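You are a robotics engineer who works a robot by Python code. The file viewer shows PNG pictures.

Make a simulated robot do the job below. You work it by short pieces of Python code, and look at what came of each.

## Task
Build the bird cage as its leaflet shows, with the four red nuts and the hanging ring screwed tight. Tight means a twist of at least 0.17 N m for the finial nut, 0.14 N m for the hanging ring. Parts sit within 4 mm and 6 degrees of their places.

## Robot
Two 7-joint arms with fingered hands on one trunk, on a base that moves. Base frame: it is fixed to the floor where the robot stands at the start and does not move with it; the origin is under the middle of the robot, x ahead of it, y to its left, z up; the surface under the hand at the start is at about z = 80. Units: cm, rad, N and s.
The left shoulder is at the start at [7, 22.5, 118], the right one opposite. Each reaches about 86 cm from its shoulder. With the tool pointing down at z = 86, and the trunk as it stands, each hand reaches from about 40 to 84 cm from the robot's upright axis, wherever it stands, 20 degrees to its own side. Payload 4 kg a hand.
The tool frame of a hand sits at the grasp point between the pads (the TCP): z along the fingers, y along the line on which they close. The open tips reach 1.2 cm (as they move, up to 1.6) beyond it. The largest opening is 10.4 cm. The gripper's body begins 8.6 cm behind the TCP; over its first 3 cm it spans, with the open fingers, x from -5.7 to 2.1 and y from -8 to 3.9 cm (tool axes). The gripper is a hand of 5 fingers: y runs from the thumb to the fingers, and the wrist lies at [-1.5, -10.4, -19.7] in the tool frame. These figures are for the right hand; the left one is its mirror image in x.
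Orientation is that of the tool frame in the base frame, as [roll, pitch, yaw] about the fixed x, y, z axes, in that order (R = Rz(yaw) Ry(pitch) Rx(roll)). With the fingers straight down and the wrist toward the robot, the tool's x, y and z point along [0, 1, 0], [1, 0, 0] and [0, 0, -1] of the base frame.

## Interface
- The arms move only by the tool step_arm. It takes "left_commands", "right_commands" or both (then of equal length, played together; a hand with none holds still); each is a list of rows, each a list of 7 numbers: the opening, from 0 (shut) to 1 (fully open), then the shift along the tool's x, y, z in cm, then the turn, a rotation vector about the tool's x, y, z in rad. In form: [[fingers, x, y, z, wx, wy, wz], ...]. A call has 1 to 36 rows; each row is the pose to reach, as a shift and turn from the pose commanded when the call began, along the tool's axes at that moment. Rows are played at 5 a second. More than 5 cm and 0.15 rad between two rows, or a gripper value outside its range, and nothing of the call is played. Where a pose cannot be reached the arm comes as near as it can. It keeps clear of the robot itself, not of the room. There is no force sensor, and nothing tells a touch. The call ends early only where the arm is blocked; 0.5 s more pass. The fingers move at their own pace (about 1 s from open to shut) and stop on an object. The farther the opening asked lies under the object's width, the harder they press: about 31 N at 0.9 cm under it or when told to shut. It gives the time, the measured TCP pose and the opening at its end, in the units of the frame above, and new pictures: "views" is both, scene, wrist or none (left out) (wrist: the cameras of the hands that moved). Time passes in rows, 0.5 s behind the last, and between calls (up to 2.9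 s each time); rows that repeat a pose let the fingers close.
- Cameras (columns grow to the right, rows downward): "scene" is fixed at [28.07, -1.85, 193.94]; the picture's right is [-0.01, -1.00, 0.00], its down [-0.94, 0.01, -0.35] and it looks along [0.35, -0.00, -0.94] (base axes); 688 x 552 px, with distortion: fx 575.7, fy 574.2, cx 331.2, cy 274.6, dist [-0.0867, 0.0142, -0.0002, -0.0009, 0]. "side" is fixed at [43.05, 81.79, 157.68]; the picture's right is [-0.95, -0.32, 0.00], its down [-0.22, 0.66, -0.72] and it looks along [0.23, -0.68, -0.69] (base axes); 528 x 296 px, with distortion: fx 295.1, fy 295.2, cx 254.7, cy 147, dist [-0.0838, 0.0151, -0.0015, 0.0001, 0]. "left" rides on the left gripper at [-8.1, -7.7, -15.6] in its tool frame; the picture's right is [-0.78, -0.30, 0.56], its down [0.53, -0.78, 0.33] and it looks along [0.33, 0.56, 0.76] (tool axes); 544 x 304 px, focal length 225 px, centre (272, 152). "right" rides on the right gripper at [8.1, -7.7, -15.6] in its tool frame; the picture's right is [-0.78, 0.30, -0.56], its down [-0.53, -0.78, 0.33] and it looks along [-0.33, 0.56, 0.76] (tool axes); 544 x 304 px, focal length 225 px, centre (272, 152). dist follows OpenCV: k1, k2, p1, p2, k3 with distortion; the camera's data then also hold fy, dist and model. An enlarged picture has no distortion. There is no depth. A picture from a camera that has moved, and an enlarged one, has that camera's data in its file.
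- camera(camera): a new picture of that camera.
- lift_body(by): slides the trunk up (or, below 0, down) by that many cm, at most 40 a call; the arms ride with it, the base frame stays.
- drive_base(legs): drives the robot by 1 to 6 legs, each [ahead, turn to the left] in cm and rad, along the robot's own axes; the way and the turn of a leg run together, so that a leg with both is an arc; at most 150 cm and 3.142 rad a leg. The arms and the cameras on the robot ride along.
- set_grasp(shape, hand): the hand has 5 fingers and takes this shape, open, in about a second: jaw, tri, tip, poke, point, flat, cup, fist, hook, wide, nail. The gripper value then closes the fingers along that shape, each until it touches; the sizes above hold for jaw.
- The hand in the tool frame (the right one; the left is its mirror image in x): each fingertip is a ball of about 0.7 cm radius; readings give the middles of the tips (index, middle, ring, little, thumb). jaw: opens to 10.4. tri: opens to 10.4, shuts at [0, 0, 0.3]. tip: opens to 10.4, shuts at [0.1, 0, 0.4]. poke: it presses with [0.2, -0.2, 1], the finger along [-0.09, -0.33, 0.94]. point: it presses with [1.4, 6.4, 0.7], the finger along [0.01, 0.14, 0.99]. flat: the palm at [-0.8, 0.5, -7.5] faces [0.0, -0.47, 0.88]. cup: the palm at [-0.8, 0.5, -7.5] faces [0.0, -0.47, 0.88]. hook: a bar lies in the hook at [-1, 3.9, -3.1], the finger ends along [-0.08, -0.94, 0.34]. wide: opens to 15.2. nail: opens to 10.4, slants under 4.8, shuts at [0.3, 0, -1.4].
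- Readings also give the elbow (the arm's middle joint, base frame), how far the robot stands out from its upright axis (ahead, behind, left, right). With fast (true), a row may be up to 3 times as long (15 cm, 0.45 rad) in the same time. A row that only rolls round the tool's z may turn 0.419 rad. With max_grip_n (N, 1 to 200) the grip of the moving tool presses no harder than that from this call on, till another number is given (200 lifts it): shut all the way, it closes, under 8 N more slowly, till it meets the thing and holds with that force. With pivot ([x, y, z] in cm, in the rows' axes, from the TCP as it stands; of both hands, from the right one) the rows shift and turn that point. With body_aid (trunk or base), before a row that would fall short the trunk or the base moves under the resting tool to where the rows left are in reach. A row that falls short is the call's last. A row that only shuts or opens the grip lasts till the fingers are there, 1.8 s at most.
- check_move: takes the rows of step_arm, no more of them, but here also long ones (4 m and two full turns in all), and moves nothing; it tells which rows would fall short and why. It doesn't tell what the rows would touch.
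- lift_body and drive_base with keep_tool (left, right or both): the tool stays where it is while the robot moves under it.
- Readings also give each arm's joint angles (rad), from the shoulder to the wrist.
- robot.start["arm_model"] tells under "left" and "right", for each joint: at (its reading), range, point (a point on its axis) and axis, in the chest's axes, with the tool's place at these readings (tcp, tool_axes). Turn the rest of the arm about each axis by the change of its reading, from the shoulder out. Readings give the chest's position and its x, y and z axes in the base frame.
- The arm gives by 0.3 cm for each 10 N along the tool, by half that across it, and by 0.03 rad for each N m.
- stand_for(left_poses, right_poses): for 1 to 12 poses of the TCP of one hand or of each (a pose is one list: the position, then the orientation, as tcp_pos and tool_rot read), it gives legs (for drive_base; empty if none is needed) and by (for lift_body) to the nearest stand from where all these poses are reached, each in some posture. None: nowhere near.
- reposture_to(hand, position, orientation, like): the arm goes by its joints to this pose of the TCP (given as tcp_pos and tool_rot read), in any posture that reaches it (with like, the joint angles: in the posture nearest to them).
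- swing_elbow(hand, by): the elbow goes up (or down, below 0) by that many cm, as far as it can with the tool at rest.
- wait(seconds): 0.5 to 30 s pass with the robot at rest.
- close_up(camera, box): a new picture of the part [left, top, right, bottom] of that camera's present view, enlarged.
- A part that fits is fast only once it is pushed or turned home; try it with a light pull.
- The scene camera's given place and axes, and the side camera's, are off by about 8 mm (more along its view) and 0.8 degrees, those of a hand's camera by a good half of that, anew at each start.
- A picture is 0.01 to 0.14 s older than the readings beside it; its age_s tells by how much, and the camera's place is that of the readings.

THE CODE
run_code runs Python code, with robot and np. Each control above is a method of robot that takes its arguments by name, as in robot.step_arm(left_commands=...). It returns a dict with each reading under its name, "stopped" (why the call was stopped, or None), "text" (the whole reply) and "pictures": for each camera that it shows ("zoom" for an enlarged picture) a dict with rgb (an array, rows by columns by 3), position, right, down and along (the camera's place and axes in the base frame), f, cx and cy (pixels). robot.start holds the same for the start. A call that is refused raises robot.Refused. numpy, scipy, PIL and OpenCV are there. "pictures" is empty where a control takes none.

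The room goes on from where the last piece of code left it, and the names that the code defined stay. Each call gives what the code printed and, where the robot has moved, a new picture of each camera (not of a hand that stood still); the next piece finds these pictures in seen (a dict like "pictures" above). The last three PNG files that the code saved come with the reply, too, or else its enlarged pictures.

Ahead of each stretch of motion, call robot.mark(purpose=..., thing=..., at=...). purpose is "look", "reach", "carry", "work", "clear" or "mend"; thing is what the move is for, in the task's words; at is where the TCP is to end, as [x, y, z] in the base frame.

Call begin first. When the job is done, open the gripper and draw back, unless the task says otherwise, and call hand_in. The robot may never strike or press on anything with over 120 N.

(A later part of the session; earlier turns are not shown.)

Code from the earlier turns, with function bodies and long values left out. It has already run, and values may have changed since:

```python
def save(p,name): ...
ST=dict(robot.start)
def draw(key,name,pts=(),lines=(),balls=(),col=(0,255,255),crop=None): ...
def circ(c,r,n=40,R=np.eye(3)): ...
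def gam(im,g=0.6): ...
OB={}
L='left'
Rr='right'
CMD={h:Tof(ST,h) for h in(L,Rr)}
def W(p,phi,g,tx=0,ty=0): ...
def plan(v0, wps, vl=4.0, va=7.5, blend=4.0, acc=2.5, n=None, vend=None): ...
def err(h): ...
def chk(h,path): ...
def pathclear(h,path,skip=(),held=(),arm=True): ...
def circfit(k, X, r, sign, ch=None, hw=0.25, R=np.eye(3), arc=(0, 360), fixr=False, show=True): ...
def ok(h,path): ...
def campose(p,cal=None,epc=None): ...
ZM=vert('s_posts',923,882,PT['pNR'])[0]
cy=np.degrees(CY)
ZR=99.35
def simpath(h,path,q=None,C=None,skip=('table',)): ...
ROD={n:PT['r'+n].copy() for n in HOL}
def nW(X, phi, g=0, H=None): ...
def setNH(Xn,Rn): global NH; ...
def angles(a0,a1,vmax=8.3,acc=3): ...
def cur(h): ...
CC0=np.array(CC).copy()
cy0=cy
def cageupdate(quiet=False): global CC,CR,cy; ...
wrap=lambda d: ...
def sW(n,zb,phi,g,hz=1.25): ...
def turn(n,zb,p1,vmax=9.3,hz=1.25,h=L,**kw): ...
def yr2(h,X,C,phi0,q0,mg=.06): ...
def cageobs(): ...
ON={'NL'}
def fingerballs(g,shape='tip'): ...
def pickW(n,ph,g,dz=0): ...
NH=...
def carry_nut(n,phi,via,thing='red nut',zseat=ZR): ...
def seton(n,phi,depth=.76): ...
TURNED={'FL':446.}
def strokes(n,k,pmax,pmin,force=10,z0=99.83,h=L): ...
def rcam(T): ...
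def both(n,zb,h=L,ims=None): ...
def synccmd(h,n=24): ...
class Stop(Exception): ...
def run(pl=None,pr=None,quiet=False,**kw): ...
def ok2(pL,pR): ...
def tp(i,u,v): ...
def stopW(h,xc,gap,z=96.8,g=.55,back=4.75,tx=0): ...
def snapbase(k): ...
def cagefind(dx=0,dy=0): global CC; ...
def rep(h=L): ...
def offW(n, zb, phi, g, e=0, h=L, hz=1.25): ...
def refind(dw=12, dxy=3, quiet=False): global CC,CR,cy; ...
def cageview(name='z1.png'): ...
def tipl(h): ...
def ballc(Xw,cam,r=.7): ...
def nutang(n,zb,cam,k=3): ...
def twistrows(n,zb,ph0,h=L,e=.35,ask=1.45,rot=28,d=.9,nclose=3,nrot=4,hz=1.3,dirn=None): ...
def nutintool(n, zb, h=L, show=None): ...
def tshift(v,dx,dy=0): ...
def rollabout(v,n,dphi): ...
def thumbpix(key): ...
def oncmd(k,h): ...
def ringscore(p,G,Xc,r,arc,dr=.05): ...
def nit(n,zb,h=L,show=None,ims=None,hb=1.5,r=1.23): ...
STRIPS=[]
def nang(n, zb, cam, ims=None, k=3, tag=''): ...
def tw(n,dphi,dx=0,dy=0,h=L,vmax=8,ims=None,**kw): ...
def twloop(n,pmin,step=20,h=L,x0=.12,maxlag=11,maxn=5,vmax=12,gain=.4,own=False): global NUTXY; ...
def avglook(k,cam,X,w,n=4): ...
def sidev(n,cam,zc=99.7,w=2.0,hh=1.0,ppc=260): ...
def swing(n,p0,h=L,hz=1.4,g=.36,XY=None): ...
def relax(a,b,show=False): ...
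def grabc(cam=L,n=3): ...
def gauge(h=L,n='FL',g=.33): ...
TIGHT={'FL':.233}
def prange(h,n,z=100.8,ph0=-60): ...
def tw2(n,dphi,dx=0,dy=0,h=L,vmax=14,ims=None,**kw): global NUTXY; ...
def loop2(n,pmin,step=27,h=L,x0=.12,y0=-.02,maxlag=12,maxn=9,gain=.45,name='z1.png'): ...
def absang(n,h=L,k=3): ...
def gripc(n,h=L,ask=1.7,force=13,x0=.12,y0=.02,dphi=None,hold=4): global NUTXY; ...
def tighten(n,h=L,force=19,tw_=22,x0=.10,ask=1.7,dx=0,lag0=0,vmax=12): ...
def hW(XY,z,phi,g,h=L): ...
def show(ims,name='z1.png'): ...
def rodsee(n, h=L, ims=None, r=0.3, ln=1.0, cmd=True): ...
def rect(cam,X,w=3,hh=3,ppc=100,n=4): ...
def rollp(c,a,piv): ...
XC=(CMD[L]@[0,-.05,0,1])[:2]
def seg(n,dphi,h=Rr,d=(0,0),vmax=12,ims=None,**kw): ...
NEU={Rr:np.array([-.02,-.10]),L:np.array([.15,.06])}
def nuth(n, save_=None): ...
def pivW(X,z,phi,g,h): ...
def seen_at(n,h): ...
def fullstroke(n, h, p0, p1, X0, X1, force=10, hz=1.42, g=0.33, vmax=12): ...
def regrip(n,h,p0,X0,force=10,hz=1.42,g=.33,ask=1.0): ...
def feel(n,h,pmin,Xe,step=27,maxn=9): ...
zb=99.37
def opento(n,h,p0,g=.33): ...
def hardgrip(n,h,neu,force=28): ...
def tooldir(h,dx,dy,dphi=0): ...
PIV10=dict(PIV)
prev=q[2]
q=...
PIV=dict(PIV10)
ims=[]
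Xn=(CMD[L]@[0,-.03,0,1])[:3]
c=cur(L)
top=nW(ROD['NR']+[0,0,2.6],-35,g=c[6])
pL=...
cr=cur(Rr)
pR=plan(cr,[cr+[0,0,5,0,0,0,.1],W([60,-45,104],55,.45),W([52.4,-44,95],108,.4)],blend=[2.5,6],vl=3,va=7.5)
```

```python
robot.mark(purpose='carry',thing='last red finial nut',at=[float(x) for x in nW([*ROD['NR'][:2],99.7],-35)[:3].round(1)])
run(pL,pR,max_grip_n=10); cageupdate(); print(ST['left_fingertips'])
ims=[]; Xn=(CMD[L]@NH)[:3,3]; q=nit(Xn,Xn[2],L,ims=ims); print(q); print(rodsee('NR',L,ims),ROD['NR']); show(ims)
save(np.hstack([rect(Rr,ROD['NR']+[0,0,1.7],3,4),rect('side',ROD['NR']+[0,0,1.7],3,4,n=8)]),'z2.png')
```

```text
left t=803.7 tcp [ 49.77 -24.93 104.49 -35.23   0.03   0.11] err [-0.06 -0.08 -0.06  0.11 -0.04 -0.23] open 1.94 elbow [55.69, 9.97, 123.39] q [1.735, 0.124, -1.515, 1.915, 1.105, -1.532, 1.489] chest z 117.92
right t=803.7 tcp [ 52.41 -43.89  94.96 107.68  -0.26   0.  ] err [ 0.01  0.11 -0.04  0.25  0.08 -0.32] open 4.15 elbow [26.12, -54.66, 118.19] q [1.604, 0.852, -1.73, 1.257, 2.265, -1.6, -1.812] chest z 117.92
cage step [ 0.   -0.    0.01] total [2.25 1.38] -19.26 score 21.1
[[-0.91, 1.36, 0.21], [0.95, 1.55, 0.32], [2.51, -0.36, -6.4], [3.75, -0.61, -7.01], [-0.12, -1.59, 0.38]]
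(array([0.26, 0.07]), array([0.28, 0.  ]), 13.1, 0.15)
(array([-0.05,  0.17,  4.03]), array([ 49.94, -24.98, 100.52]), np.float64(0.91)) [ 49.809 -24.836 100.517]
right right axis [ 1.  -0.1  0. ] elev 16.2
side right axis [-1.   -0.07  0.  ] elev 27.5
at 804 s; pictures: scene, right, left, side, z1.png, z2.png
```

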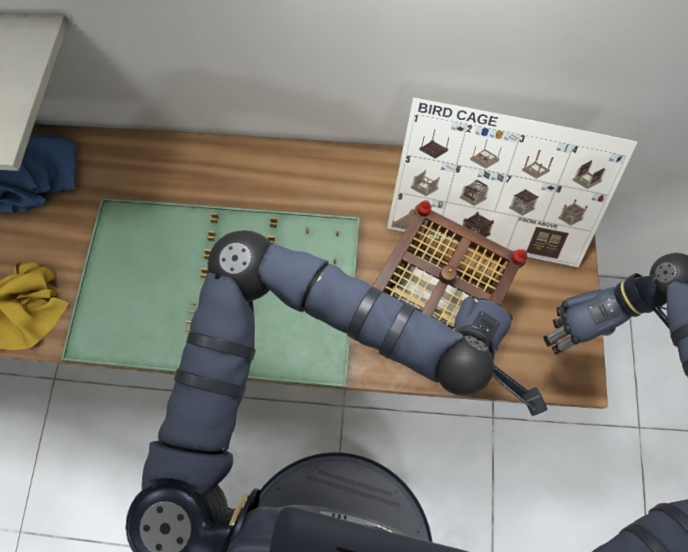

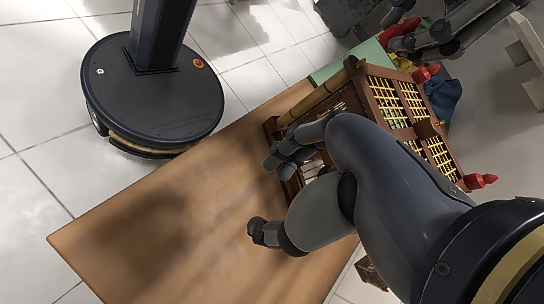

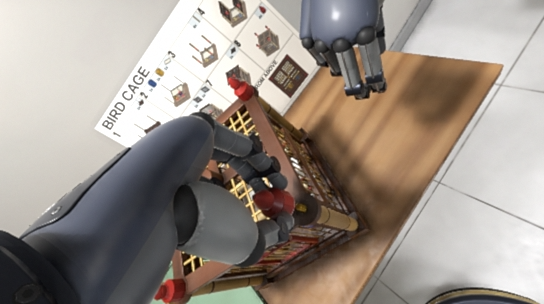

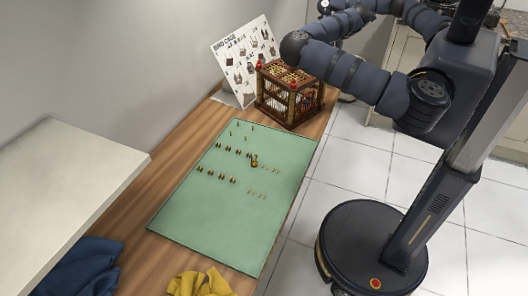

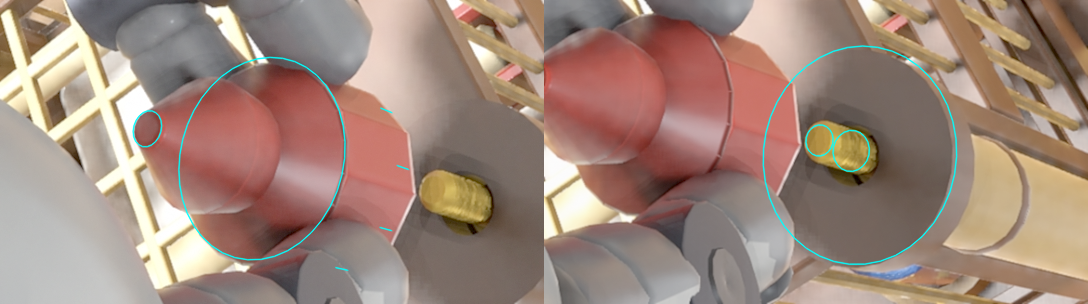

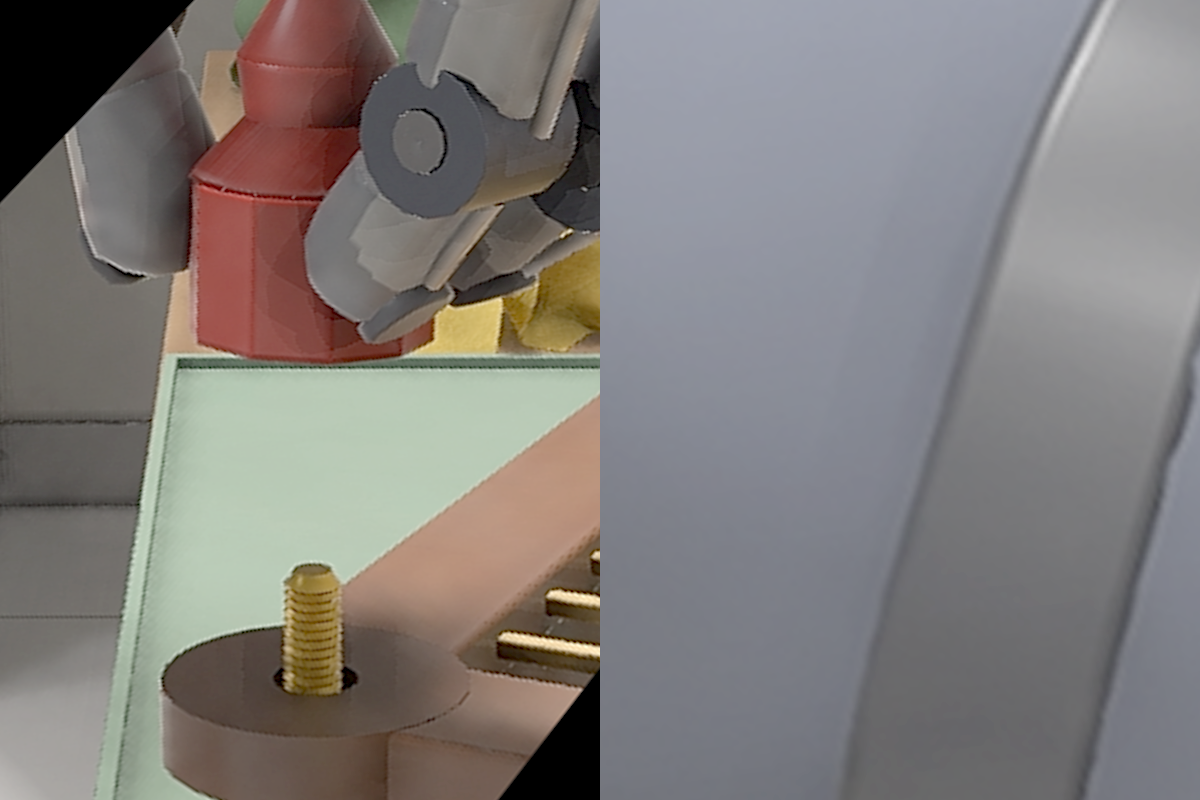

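```python
c=cur(L); t=c+[-.03,-.32,-1.95,0,0,0,0]; run(plan(c,[t],vl=1,n=4))
ims=[]; Xn=(CMD[L]@NH)[:3,3]; q=nit(Xn,Xn[2],L,ims=ims); print(q)
avglook('dd',L,np.r_[ROD['NR'][:2],99.8],6,3); p=oncmd('dd',L); o=campose(p)[1]; a0=np.degrees(np.arctan2(*(o-ROD['NR'])[[1,0]])); Xd,rd,_=circfit('dd',np.r_[ROD['NR'][:2]+[.1,-.15],ZR+.15],1.55,0,hw=.2,arc=(a0-95,a0+95)); print((np.linalg.inv(CMD[L])@[*Xd,1]).round(2)); p['rgb']=gam(p['rgb'],.55); ims.append(draw('dd',None,lines=[circ(Xd,rd,40)])); show(ims)
save(rect(Rr,ROD['NR']+[0,0,.7],2.5,2.5),'z2.png')
```

```text
left t=804.9 tcp [ 49.85 -25.02 102.6  -34.88  -0.03   0.06] err [ 0.05  0.15  0.    0.03 -0.06  0.12] open 1.9 elbow [56.07, 9.74, 122.61] q [1.71, 0.112, -1.56, 1.913, 1.066, -1.508, 1.522] chest z 118.03
(array([0.28, 0.08]), array([0.29, 0.01]), 11.5, 0.15)
dd circle [ 49.896 -24.986  99.5  ] r 1.586 inl 0.86
[ 0.21 -0.03  3.1   1.  ]
right right axis [ 0.99 -0.1   0.  ] elev 18.0
at 805 s; pictures: scene, left, side, z1.png, z2.png
```

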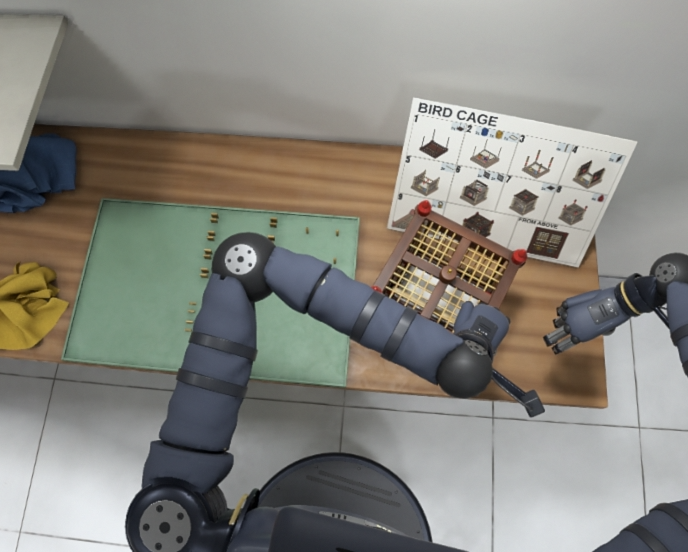

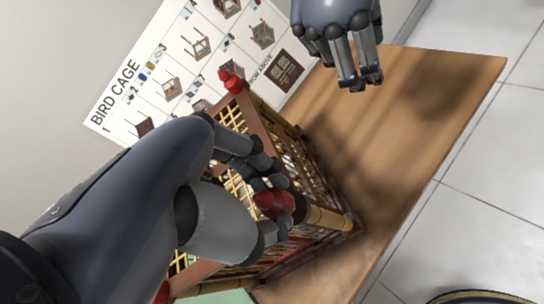

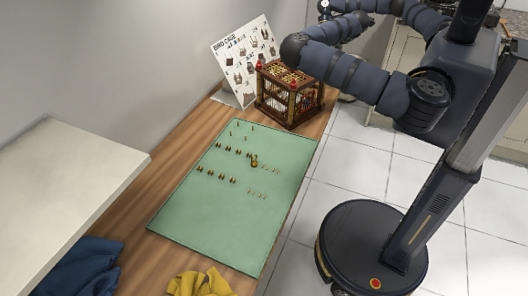

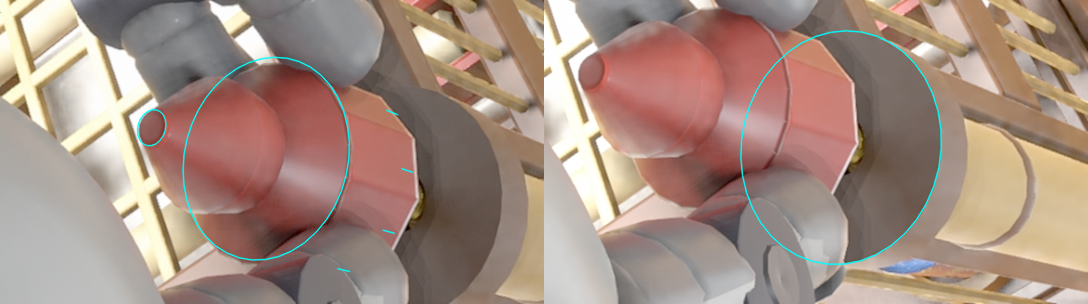

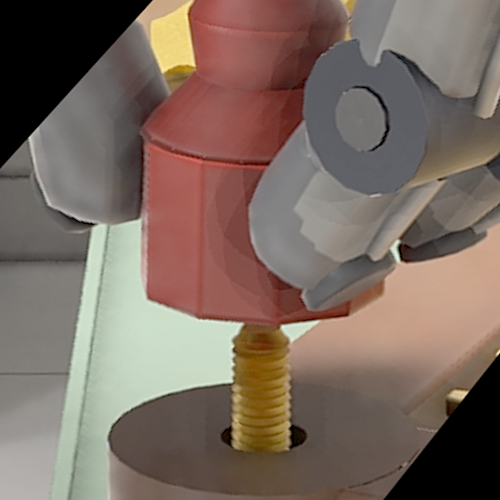

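```python
c=cur(L); pL=np.array([c+[-.04,-.07,-dz,0,0,0,0] for dz in(.15,.37,.6,.85,1.06,1.2)]); run(pL); print(ST['left_fingertips'])
save(rect(Rr,ROD['NR']+[0,0,.2],2.5,2.5),'z1.png'); Xn=(CMD[L]@NH)[:3,3]; print(nit(Xn,Xn[2],L),Xn)
```

```text
left t=806.4 tcp [ 49.74 -25.18 101.42 -34.88  -0.03   0.06] err [-0.02  0.06  0.02  0.03 -0.06  0.12] open 1.55 elbow [55.92, 9.41, 121.96] q [1.691, 0.11, -1.58, 1.915, 1.038, -1.499, 1.532] chest z 118.03
[[-0.79, 1.07, 0.3], [0.87, 1.39, 0.39], [2.51, -0.36, -6.4], [3.59, -0.57, -7.06], [0.02, -1.29, 0.15]]
right right axis [ 1.  -0.1  0. ] elev 18.9
(array([0.35, 0.17]), array([0.4 , 0.22]), -4.8, 0.31) [ 49.734 -25.222  99.967]
at 806 s; pictures: scene, left, side, z1.png
```

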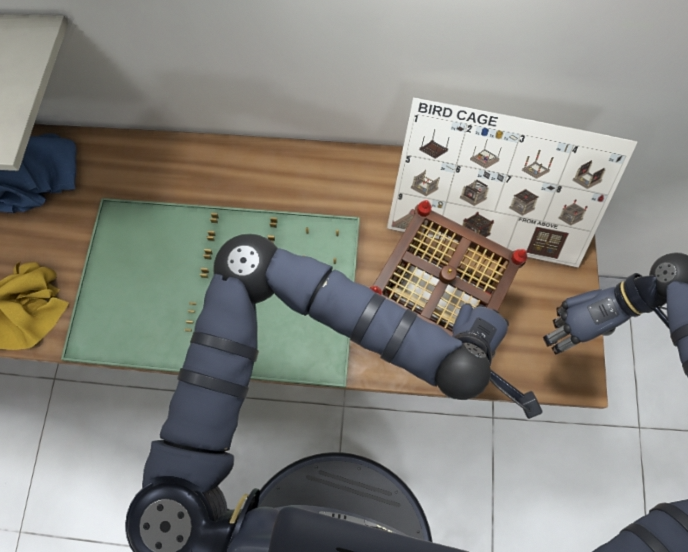

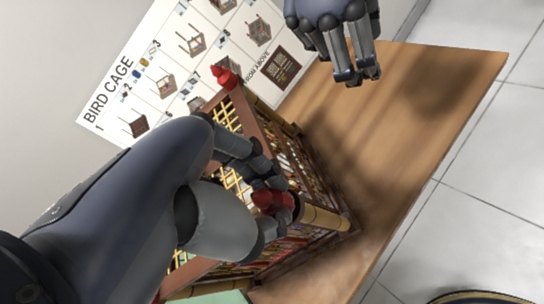

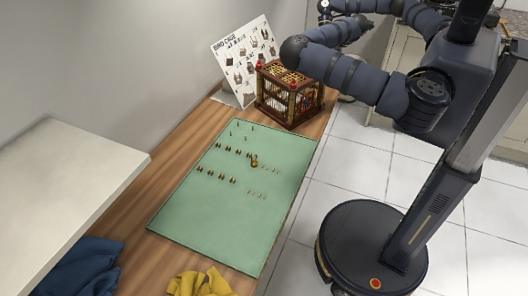

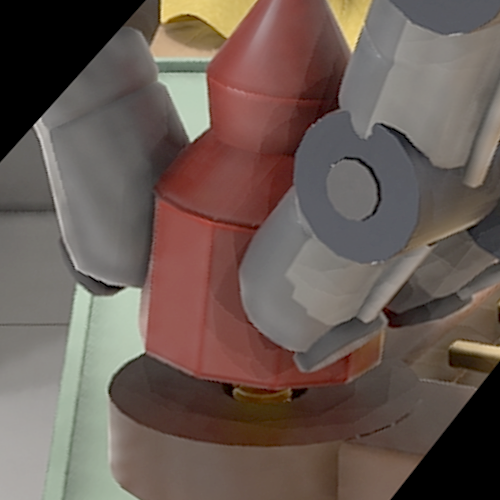

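```python
ON.add('NR'); v=cur(L); v[6]=.33; robot.mark(purpose='mend',thing='last red finial nut',at=[float(x) for x in v[:3].round(1)]); run([v]); cageupdate()
save(rect(Rr,ROD['NR']+[0,0,.7],2.5,3),'z1.png'); zb=100.0; print(nit('NR',zb,L,show='z2.png'))
```

```text
left t=807.7 tcp [ 49.78 -25.27 101.3  -34.88  -0.03   0.06] err [ 0.02 -0.03 -0.1   0.03 -0.06  0.12] open 3.16 elbow [56.18, 9.72, 121.93] q [1.689, 0.11, -1.58, 1.916, 1.038, -1.499, 1.532] chest z 118.02
cage step [-0.   -0.    0.01] total [2.25 1.38] -19.25 score 21.7
right right axis [ 1.  -0.1  0. ] elev 18.0
(array([ 0.23, -0.03]), array([ 0.2 , -0.06]), 0.5, 0.5)
at 808 s; pictures: scene, left, side, z1.png, z2.png
```

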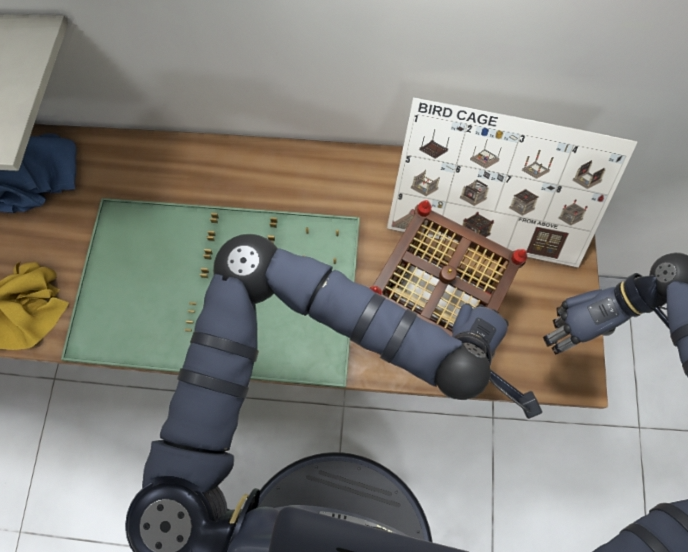

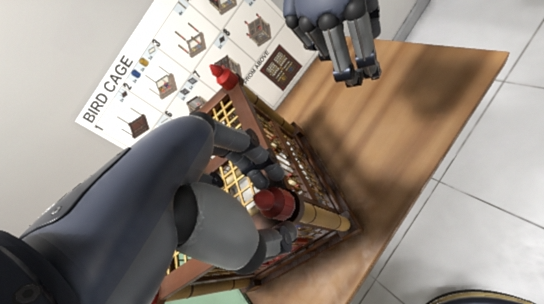

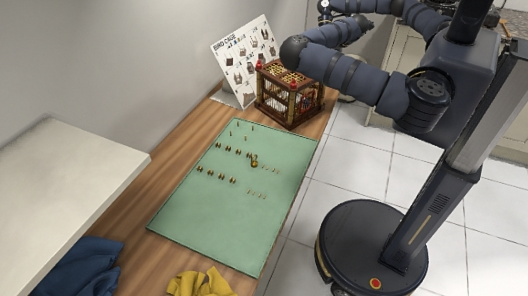

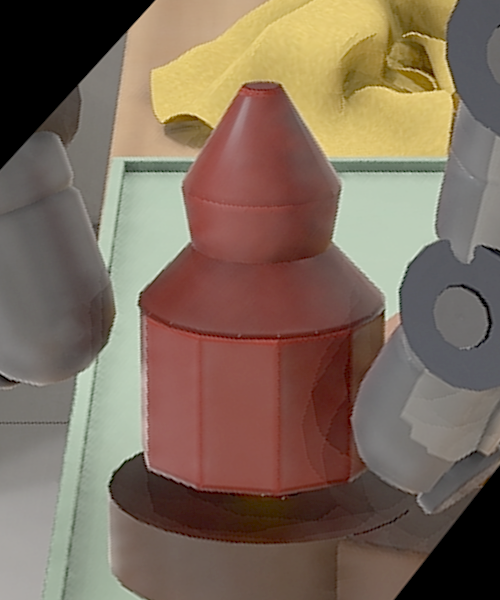

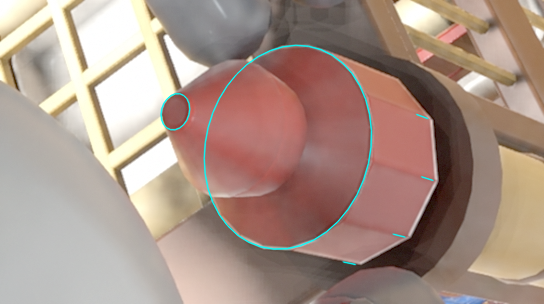

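```python
robot.mark(purpose='work',thing='red finial nut (near right)',at=[float(x) for x in cur(L)[:3].round(1)])
zb=99.97; NEU[L]=np.array([.2,.04]); PIV[L]=(.03,-.08); X0,q=seen_at('NR',L); w=pivW(X0,zb+1.42,cur(L)[3],1/10.4,L); run([w,w],max_grip_n=10); print(nit('NR',zb,L),ST['left_fingertips'])
st=np.array([pivW(X0,zb+1.4,a,.33,L) for a in np.arange(-35,-226,-10)]); pathclear(L,st,skip=['roof','cnutNR']); print(ok(L,st))
c=cur(L); A=angles(0,-62,8.3); pL=np.array([rollp(c,a,PIV[L])+[0,0,-.06*min(1,(i+1)/2),0,0,0,0] for i,a in enumerate(A)]); run(pL); cageupdate(); print(nit('NR',zb,L),ST['left_fingertips'])
save(rect(Rr,ROD['NR']+[0,0,.7],2.5,3),'z1.png'); TURNED['NR']=62
```

```text
left t=809.4 tcp [ 49.68 -25.17 101.35 -34.88  -0.03   0.06] err [-0.05  0.   -0.04  0.03 -0.06  0.12] open 1.8 elbow [55.9, 9.58, 121.98] q [1.689, 0.112, -1.58, 1.92, 1.037, -1.499, 1.534] chest z 118.02
(array([0.23, 0.05]), array([0.21, 0.03]), 12.9, 0.1) [[-0.87, 1.38, 0.4], [0.88, 1.69, 0.44], [2.54, -0.66, -6.17], [3.64, -0.77, -6.7], [0.02, -1.56, 0.38]]
rows 20 hand (7.9, 'knob', 53, 2) arm (9.9, 'cnutNL', 4, 12) held (99,)
True
left t=811.9 tcp [ 49.72 -25.04 101.39 -97.16   0.15   0.23] err [ 0.08  0.14  0.06  0.12 -0.25 -0.16] open 1.71 elbow [57.15, 15.52, 118.3] q [1.588, 0.293, -1.487, 1.785, 1.532, -1.016, 0.117] chest z 117.76
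cage step [ 0.01 -0.   -0.02] total [2.26 1.38] -19.27 score 13.9
(array([ 0.27, -0.04]), array([ 0.25, -0.11]), 7.0, 0.07) [[-0.78, 1.28, 0.31], [0.94, 1.56, 0.45], [2.46, -0.42, -6.52], [3.71, -0.48, -7.0], [0.01, -1.7, 0.22]]
right right axis [ 0.99 -0.1   0.  ] elev 18.0
at 812 s; pictures: scene, left, side, z1.png
```

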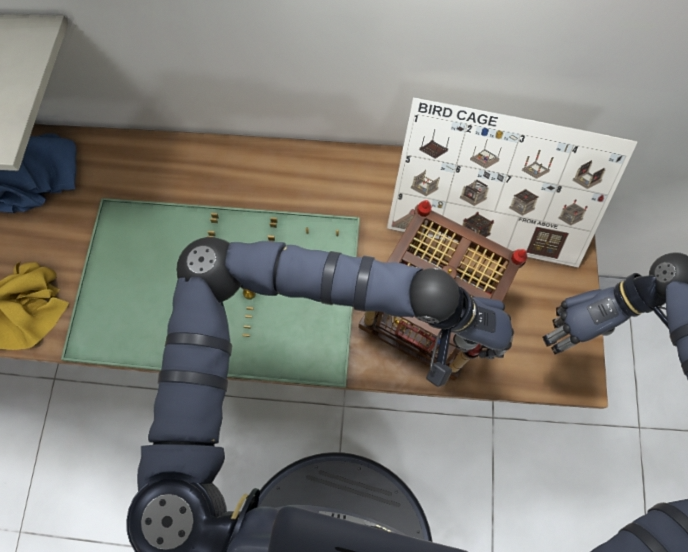

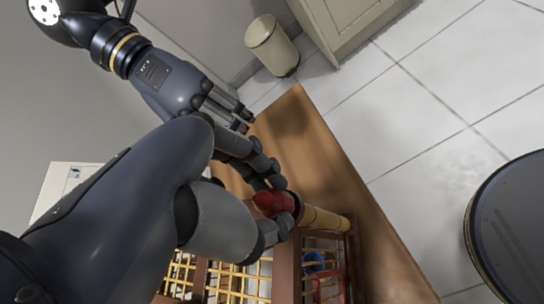

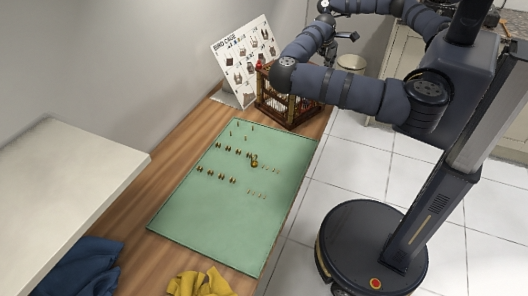

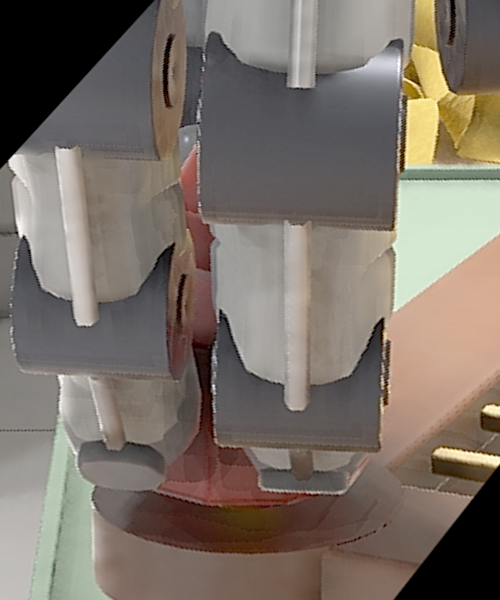

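```python
ims=[]; x=seg('NR',-62,L,d=(.02,.05),ims=ims)
if np.abs(err(L)[:2]).max()<.3: x=seg('NR',-62,L,ims=ims)
v=cur(L); v[6]=.33; run([v]); X1,q=seen_at('NR',L); cageupdate(); TURNED['NR']=186; print(q,X0,X1,(CMD[L]@[*PIV[L],0,1])[:2]); nit('NR',zb,L,ims=ims); ims.append(rect(Rr,ROD['NR']+[0,0,-.6],2.72,1.52)); show(ims)
```

```text
lattice weak 2.126685619354248
phi -159 lag 5.1 0.14 xy [0.24 0.01] [ 0.2  -0.07] open 1.66 tips [-0.76, 1.42, 0.37] [0.94, 1.56, 0.45] [-0.1, -1.58, 0.27] err [ 0.15  0.11 -0.06 -0.17  0.28  0.19] cage [2.26 1.38] -19.27
phi -221 lag 14.2 0.11 xy [ 0.28 -0.07] [ 0.25 -0.09] open 1.81 tips [-0.9, 1.32, 0.35] [0.94, 1.65, 0.29] [-0.04, -1.68, 0.29] err [ 0.23 -0.01 -0.06 -0.08  0.26  0.08] cage [2.06 1.31] -19.21
left t=816.9 tcp [ 49.67 -25.1  101.25 139.08  -0.03   0.  ] err [ 0.01 -0.12 -0.08  0.02  0.03  0.08] open 3.48 elbow [49.98, -2.55, 121.51] q [1.707, -0.309, -1.707, 0.82, 2.232, -2.014, -2.346] chest z 117.93
cage step [-0. -0.  0.] total [2.06 1.31] -19.21 score 9.5
(array([ 0.13, -0.21]), array([ 0.08, -0.24]), 4.7, 0.2) [ 49.684 -25.102] [ 49.939 -25.163] [ 49.704 -25.052]
right right axis [ 1.  -0.1  0. ] elev 20.2
at 817 s; pictures: scene, left, side, z1.png
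```

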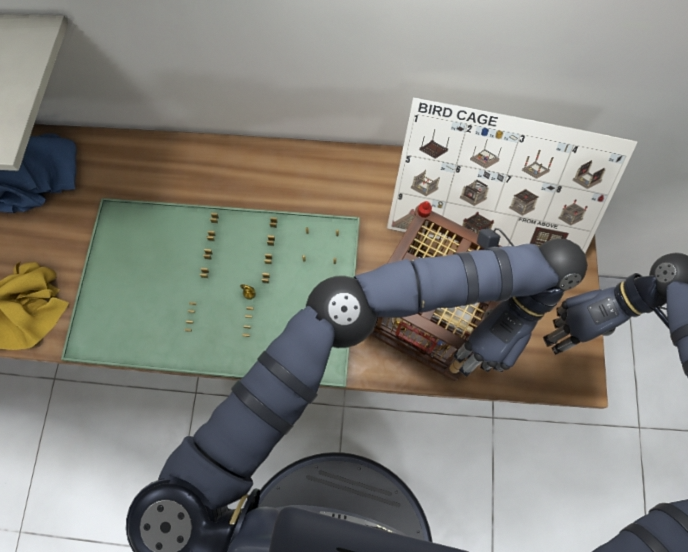

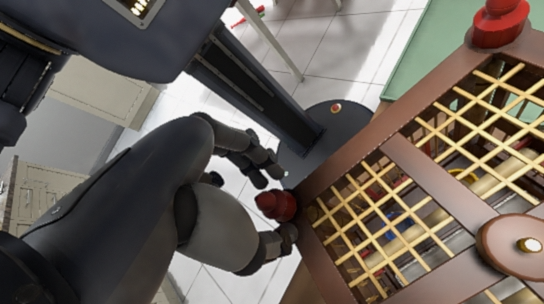

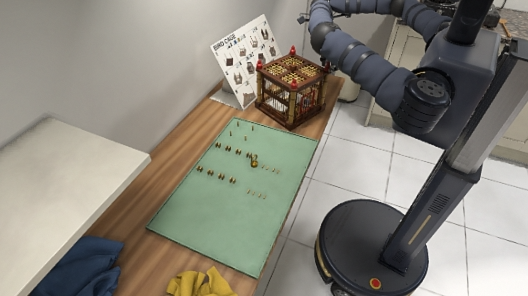

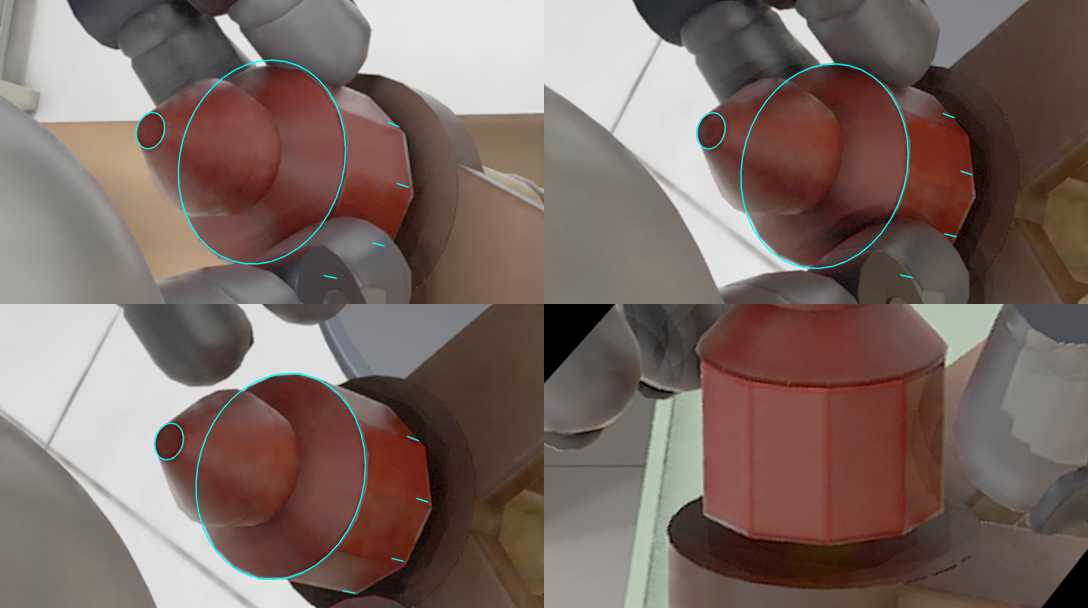

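```python
PIV[L]=(.17,.10); X1,q=seen_at('NR',L); X0=X1.copy(); print(X1,ROD['NR'],nuth('NR')); zb=99.91
st=np.array([pivW(X0,zb+1.4,a,.33,L) for a in np.arange(-221,43,10)]); pathclear(L,st,skip=['roof','cnutNR']); print(chk(L,st)[:200])
opento('NR',L,40); X0,q=seen_at('NR',L); print(q,X0)
```

```text
[ 49.711 -25.151] [ 49.623 -24.924 100.517] 0.201
rows 27 hand (8.1, 'knob', 53, 16) arm (11.7, 'cnutNL', 3, 7) held (99,)
every row is in reach
left fingertips at the last pose, as now bent (base frame): [[52.2, -24.5, 100.8], [51.1, -23.1, 100.8], [47.6, -23.9, 106.8], [46.8, -23.0, 107.5], [47.8, -27.0, 100.9]]
(array([-0.06,  0.18]), array([-0.07,  0.16]), -7.5, 0.37) [ 49.751 -25.149]
at 822 s; pictures: scene, left, side, 4868_zoom.png, 4873_zoom.png, 4875_zoom.png
```

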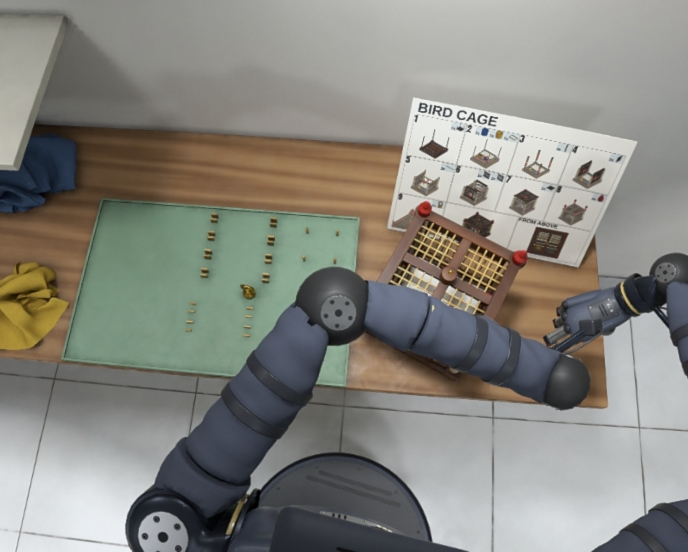

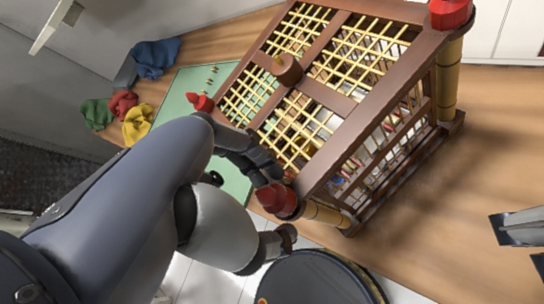

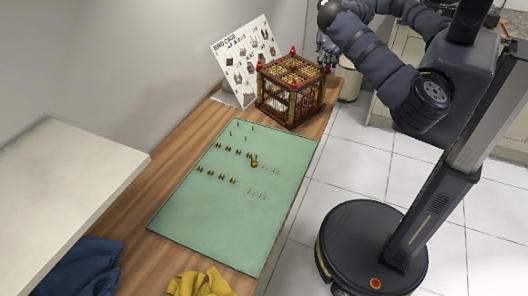

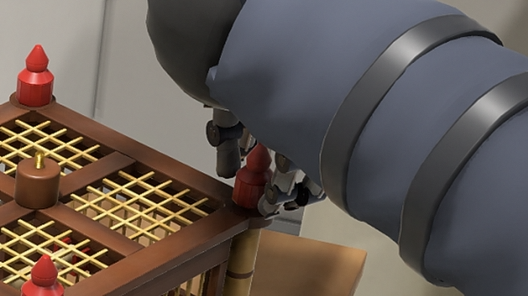

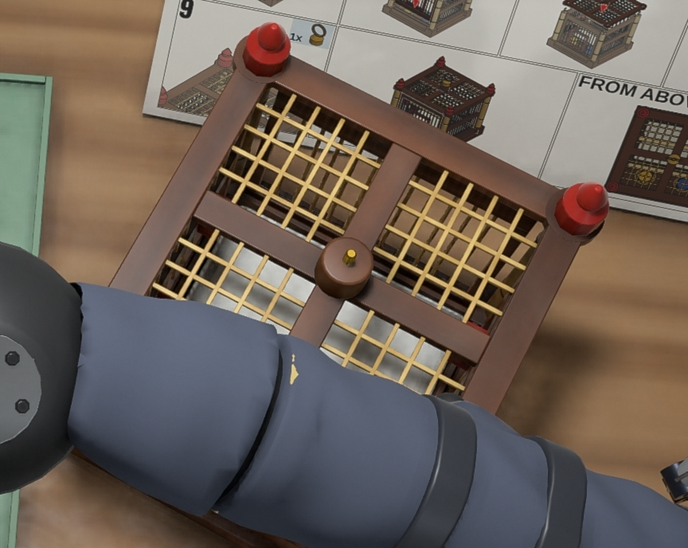

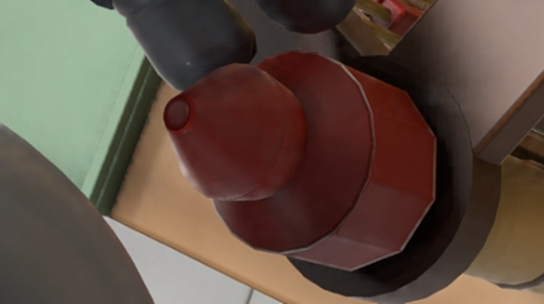

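```python
def gapview(n='NR'): return rect(Rr,ROD[n]+[0,0,-.7],2.72,1.52)
z=zb+1.42-.03; w=pivW(X0,z,40,1/10.4,L); o=w.copy(); o[6]=.33; run([o,w,w],max_grip_n=10,quiet=True); print(nit('NR',zb,L),err(L).round(2))
B=np.array([pivW(X0+(X1-X0)*(40-a)/261,z,a,1/10.4,L) for a in angles(40,-221,12,2)]+[pivW(X1,z,-221,.33,L)]); c0=ROD['NR'][:2].copy()
if ok(L,B): run(B)
cageupdate(); X,q=seen_at('NR',L); TURNED['NR']+=261; print(q,X-X1,nuth('NR')); ims=[gapview()]; zb-=.07
if np.linalg.norm(ROD['NR'][:2]-c0)<.2:
    X0=X0+ROD['NR'][:2]-c0; X1=(X+X1+ROD['NR'][:2]-c0)/2; c0=ROD['NR'][:2].copy()
    X=fullstroke('NR',L,40,-221,X0,X1); X0=X0+ROD['NR'][:2]-c0; X1=(X+X1+ROD['NR'][:2]-c0)/2; zb-=.07; ims.append(gapview())
show(ims)
```

```text
(array([0.25, 0.07]), array([0.25, 0.04]), 12.5, 0.07) [-0.08 -0.05 -0.11  0.21 -0.16  0.06]
left t=829.5 tcp [ 50.04 -25.01 101.02 139.08   0.09  -0.17] err [ 0.14  0.08 -0.28  0.07 -0.18  0.08] open 3.35 elbow [49.95, -2.79, 122.09] q [1.721, -0.314, -1.733, 0.808, 2.251, -2.007, -2.363] chest z 117.77
cage step [ 0.01 -0.03  0.12] total [2.07 1.28] -19.08 score 9.4
(array([ 0.3 , -0.02]), array([ 0.25, -0.05]), -11.2, 0.24) [-0.02  -0.115] 0.207
right right axis [ 1.  -0.1  0. ] elev 20.4
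grip [0.16 0.02] 13.5 [ 0.07  0.06 -0.04] | end [ 0.18 -0.11] -12.2 end off [ 0.13 -0.08] turned 708 height 0.105 cage [2.09 1.24] -18.92
right right axis [ 1.  -0.1  0. ] elev 20.5
at 842 s; pictures: scene, left, side, z1.png
```

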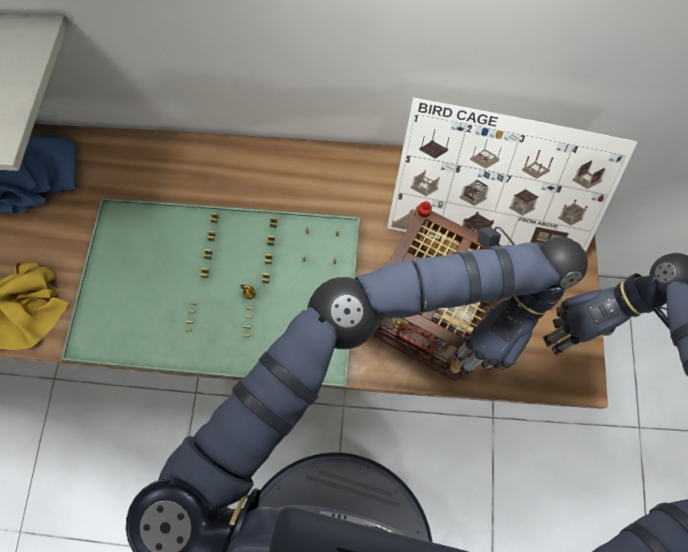

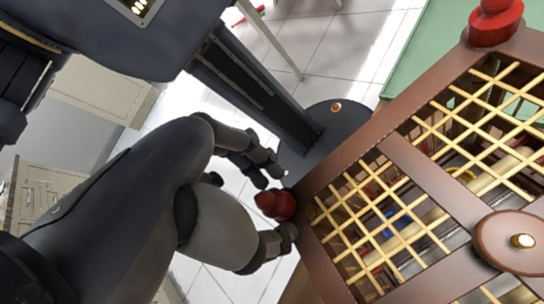

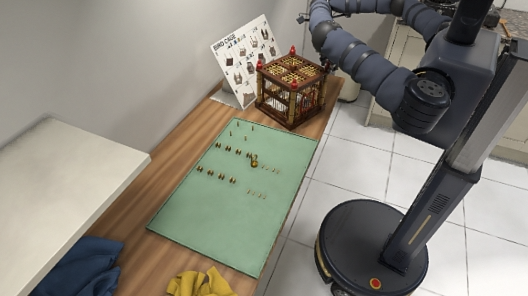

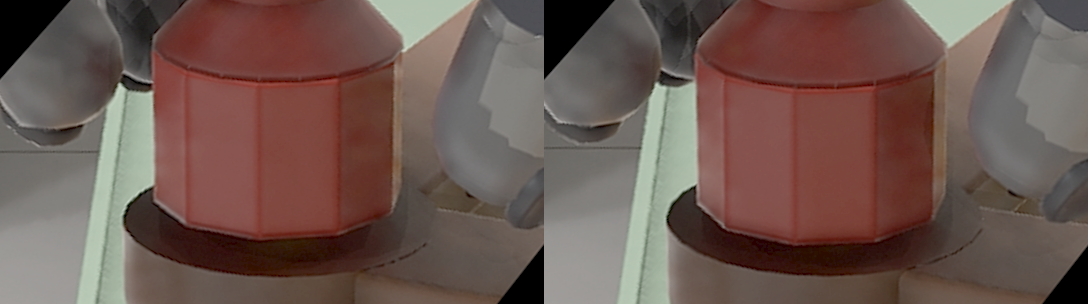

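```python
c0=ROD['NR'][:2].copy(); X=fullstroke('NR',L,40,-221,X0,X1); X0=X0+ROD['NR'][:2]-c0; X1=(X+X1+ROD['NR'][:2]-c0)/2; zb-=.07; show([gapview(),rect(Rr,ROD['FR']+[0,0,-.7],2.72,1.52)]); print(zb)
```

```text
grip [0.14 0.05] 12.2 [-0.04 -0.07 -0.15] | end [ 0.16 -0.01] -9.9 end off [ 0.06 -0.  ] turned 969 height 0.041 cage [2.09 1.23] -18.91
right right axis [ 1.  -0.1  0. ] elev 20.5
right right axis [ 0.71 -0.71  0.  ] elev 21.7
99.70000000000002
at 854 s; pictures: scene, side, z1.png
```

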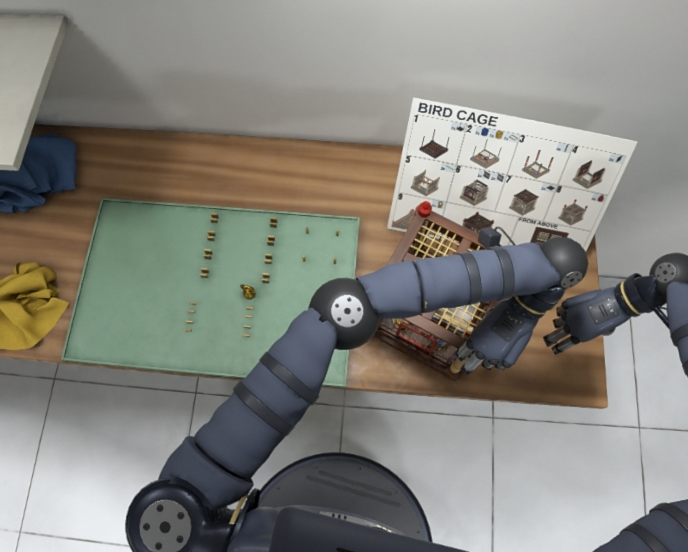

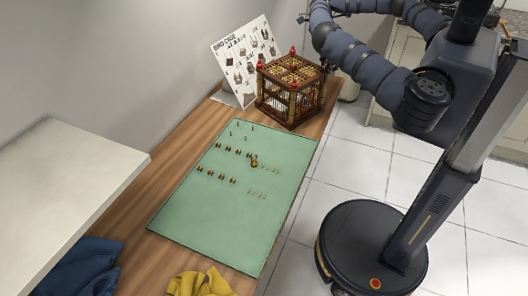

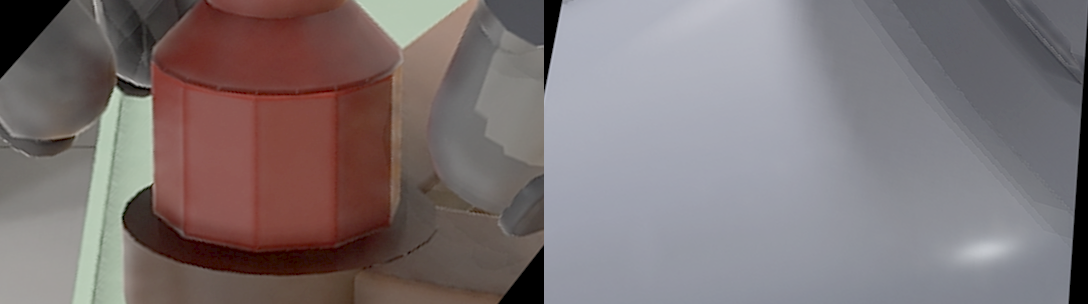

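```python
c0=ROD['NR'][:2].copy(); X=fullstroke('NR',L,40,-221,X0,X1); X0=X0+ROD['NR'][:2]-c0; X1=(X+X1+ROD['NR'][:2]-c0)/2; zb-=.06; show([gapview()]); print(zb)
```

```text
grip [0.19 0.08] 13.3 [ 0.02  0.02 -0.12] | end [0.2  0.06] 16.9 end off [-0.02  0.01] turned 1230 height -0.019 cage [2.09 1.23] -18.91
right right axis [ 1.  -0.1  0. ] elev 20.5
99.64000000000001
at 866 s; pictures: scene, side, z1.png
```

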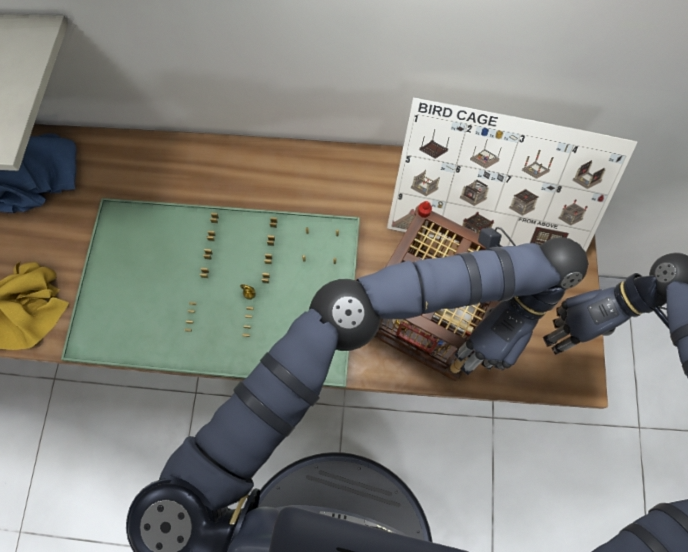

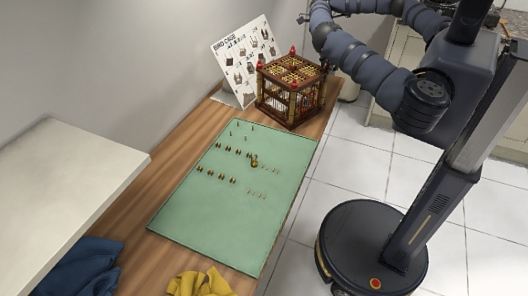

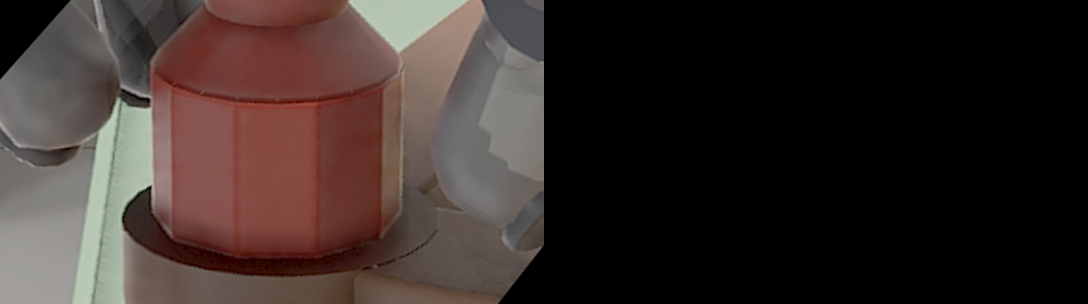

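```python
def feel2(n,h,pmin,Xe,step=27,maxn=9,cam=Rr,zs=99.37):
    ims=[]; q=nit(n,zb,h); p0=cur(h)[3]; Xs=(CMD[h]@[*PIV[h],0,1])[:2]; th0=ST[h+'_fingertips'][4][0]; res='range'; tot=0; x0=q[0][0]
    for k in range(maxn):
        if cur(h)[3]-step<pmin-.01: break
        prev=q[2]; c0=ROD[n].copy(); q=seg(n,-step,h,d=(Xe-Xs)*step/(p0-pmin),vmax=14,ims=ims); lag=(q[2]-prev+9)%36-9; mv=np.linalg.norm(ROD[n]-c0); th=ST[h+'_fingertips'][4][0]-th0; TURNED[n]+=step
        a=nang(n,zs,cam,k=2,tag='phi %.0f'%cur(h)[3]); print('   lag %.1f thumb %.2f moved %.2f'%(lag,th,mv),'side lag',round(float(wrap(a[0]-18-cur(h)[3])),1),a[2])
        if (lag>10 and q[3]>.1) or mv>.1 or th<-.25 or abs(q[0][0]-x0)>.22: res='stop'; break
    show(ims[-4:]); save(np.vstack(STRIPS[-7:]),'z2.png'); print(res); return res
STRIPS.clear(); zb=99.62; regrip('NR',L,40,X0,hz=1.45); feel2('NR',L,-221,X1)
```

```text
grip (array([0.17, 0.1 ]), array([0.16, 0.06]), 8.9, 0.34) [-0.03 -0.13 -0.12  0.2   0.21 -0.22] [0.0, -1.72, 0.21]
phi 13 lag 13.5 0.39 xy [0.14 0.06] [0.13 0.02] open 1.89 tips [-0.85, 1.56, 0.46] [0.92, 1.58, 0.46] [0.03, -1.69, 0.22] err [ 0.02  0.   -0.05  0.41 -0.23  0.13] cage [2.09 1.23] -18.91
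   lag 4.8 thumb 0.03 moved 0.01 side lag 12.0 1.6
phi -14 lag 13.9 0.4 xy [0.13 0.04] [ 0.14 -0.  ] open 1.88 tips [-0.85, 1.56, 0.46] [0.92, 1.58, 0.46] [-0.13, -1.61, 0.33] err [ 0.06 -0.   -0.04  0.48 -0.21 -0.03] cage [2.09 1.22] -18.89
   lag 0.4 thumb -0.13 moved 0.01 side lag 16.8 1.5
phi -41 lag 14.0 0.45 xy [0.16 0.  ] [ 0.14 -0.02] open 1.89 tips [-0.85, 1.56, 0.46] [0.92, 1.58, 0.46] [0.05, -1.59, 0.19] err [-0.06  0.07  0.04  0.2  -0.29  0.04] cage [2.09 1.23] -18.88
   lag 0.1 thumb 0.05 moved 0.00 side lag 16.5 1.5
phi -68 lag 14.8 0.47 xy [0.15 0.02] [ 0.12 -0.  ] open 1.86 tips [-0.85, 1.56, 0.46] [0.92, 1.58, 0.46] [0.05, -1.59, 0.19] err [ 0.06 -0.01 -0.02  0.14 -0.25  0.35] cage [2.09 1.22] -18.87
   lag 0.8 thumb 0.05 moved 0.01 side lag -9.2 3.5
phi -95 lag 13.5 0.46 xy [0.14 0.03] [0.11 0.01] open 1.83 tips [-0.88, 1.55, 0.32] [0.85, 1.55, 0.36] [0.17, -1.65, 0.26] err [-0.06 -0.06 -0.13  0.32  0.03 -0.21] cage [2.1  1.23] -18.89
   lag -1.3 thumb 0.17 moved 0.01 side lag 17.0 1.3
phi -122 lag 14.8 0.48 xy [0.15 0.02] [0.12 0.01] open 1.89 tips [-0.88, 1.55, 0.32] [0.85, 1.55, 0.36] [-0.01, -1.59, 0.37] err [ 0.02  0.01 -0.15  0.19 -0.19  0.09] cage [2.1  1.22] -18.87
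   lag 1.3 thumb -0.01 moved 0.01 side lag -7.8 1.8
phi -149 lag 16.5 0.39 xy [0.11 0.04] [0.08 0.03] open 1.84 tips [-0.91, 1.59, 0.3] [0.85, 1.55, 0.36] [-0.01, -1.59, 0.37] err [-0.09 -0.06 -0.16 -0.11 -0.04 -0.24] cage [2.09 1.23] -18.84
   lag 1.7 thumb -0.01 moved 0.01 side lag 14.5 1.9
phi -176 lag -17.8 0.3 xy [0.16 0.  ] [0.07 0.01] open 1.94 tips [-0.91, 1.59, 0.3] [0.92, 1.61, 0.43] [-0.01, -1.59, 0.37] err [-0.16 -0.02 -0.17  0.39  0.12  0.29] cage [2.07 1.26] -19.03
   lag 1.7 thumb -0.01 moved 0.07 side lag 15.2 1.8
phi -203 lag 11.6 0.28 xy [0.11 0.1 ] [0.09 0.02] open 2.01 tips [-0.91, 1.59, 0.3] [0.93, 1.59, 0.34] [-0.01, -1.59, 0.37] err [-0.04 -0.19 -0.04  0.41 -0.21  0.3 ] cage [2.08 1.26] -19.04
   lag -6.6 thumb -0.01 moved 0.01 side lag -17.8 1.6
range
at 882 s; pictures: scene, left, side, z1.png, z2.png
```

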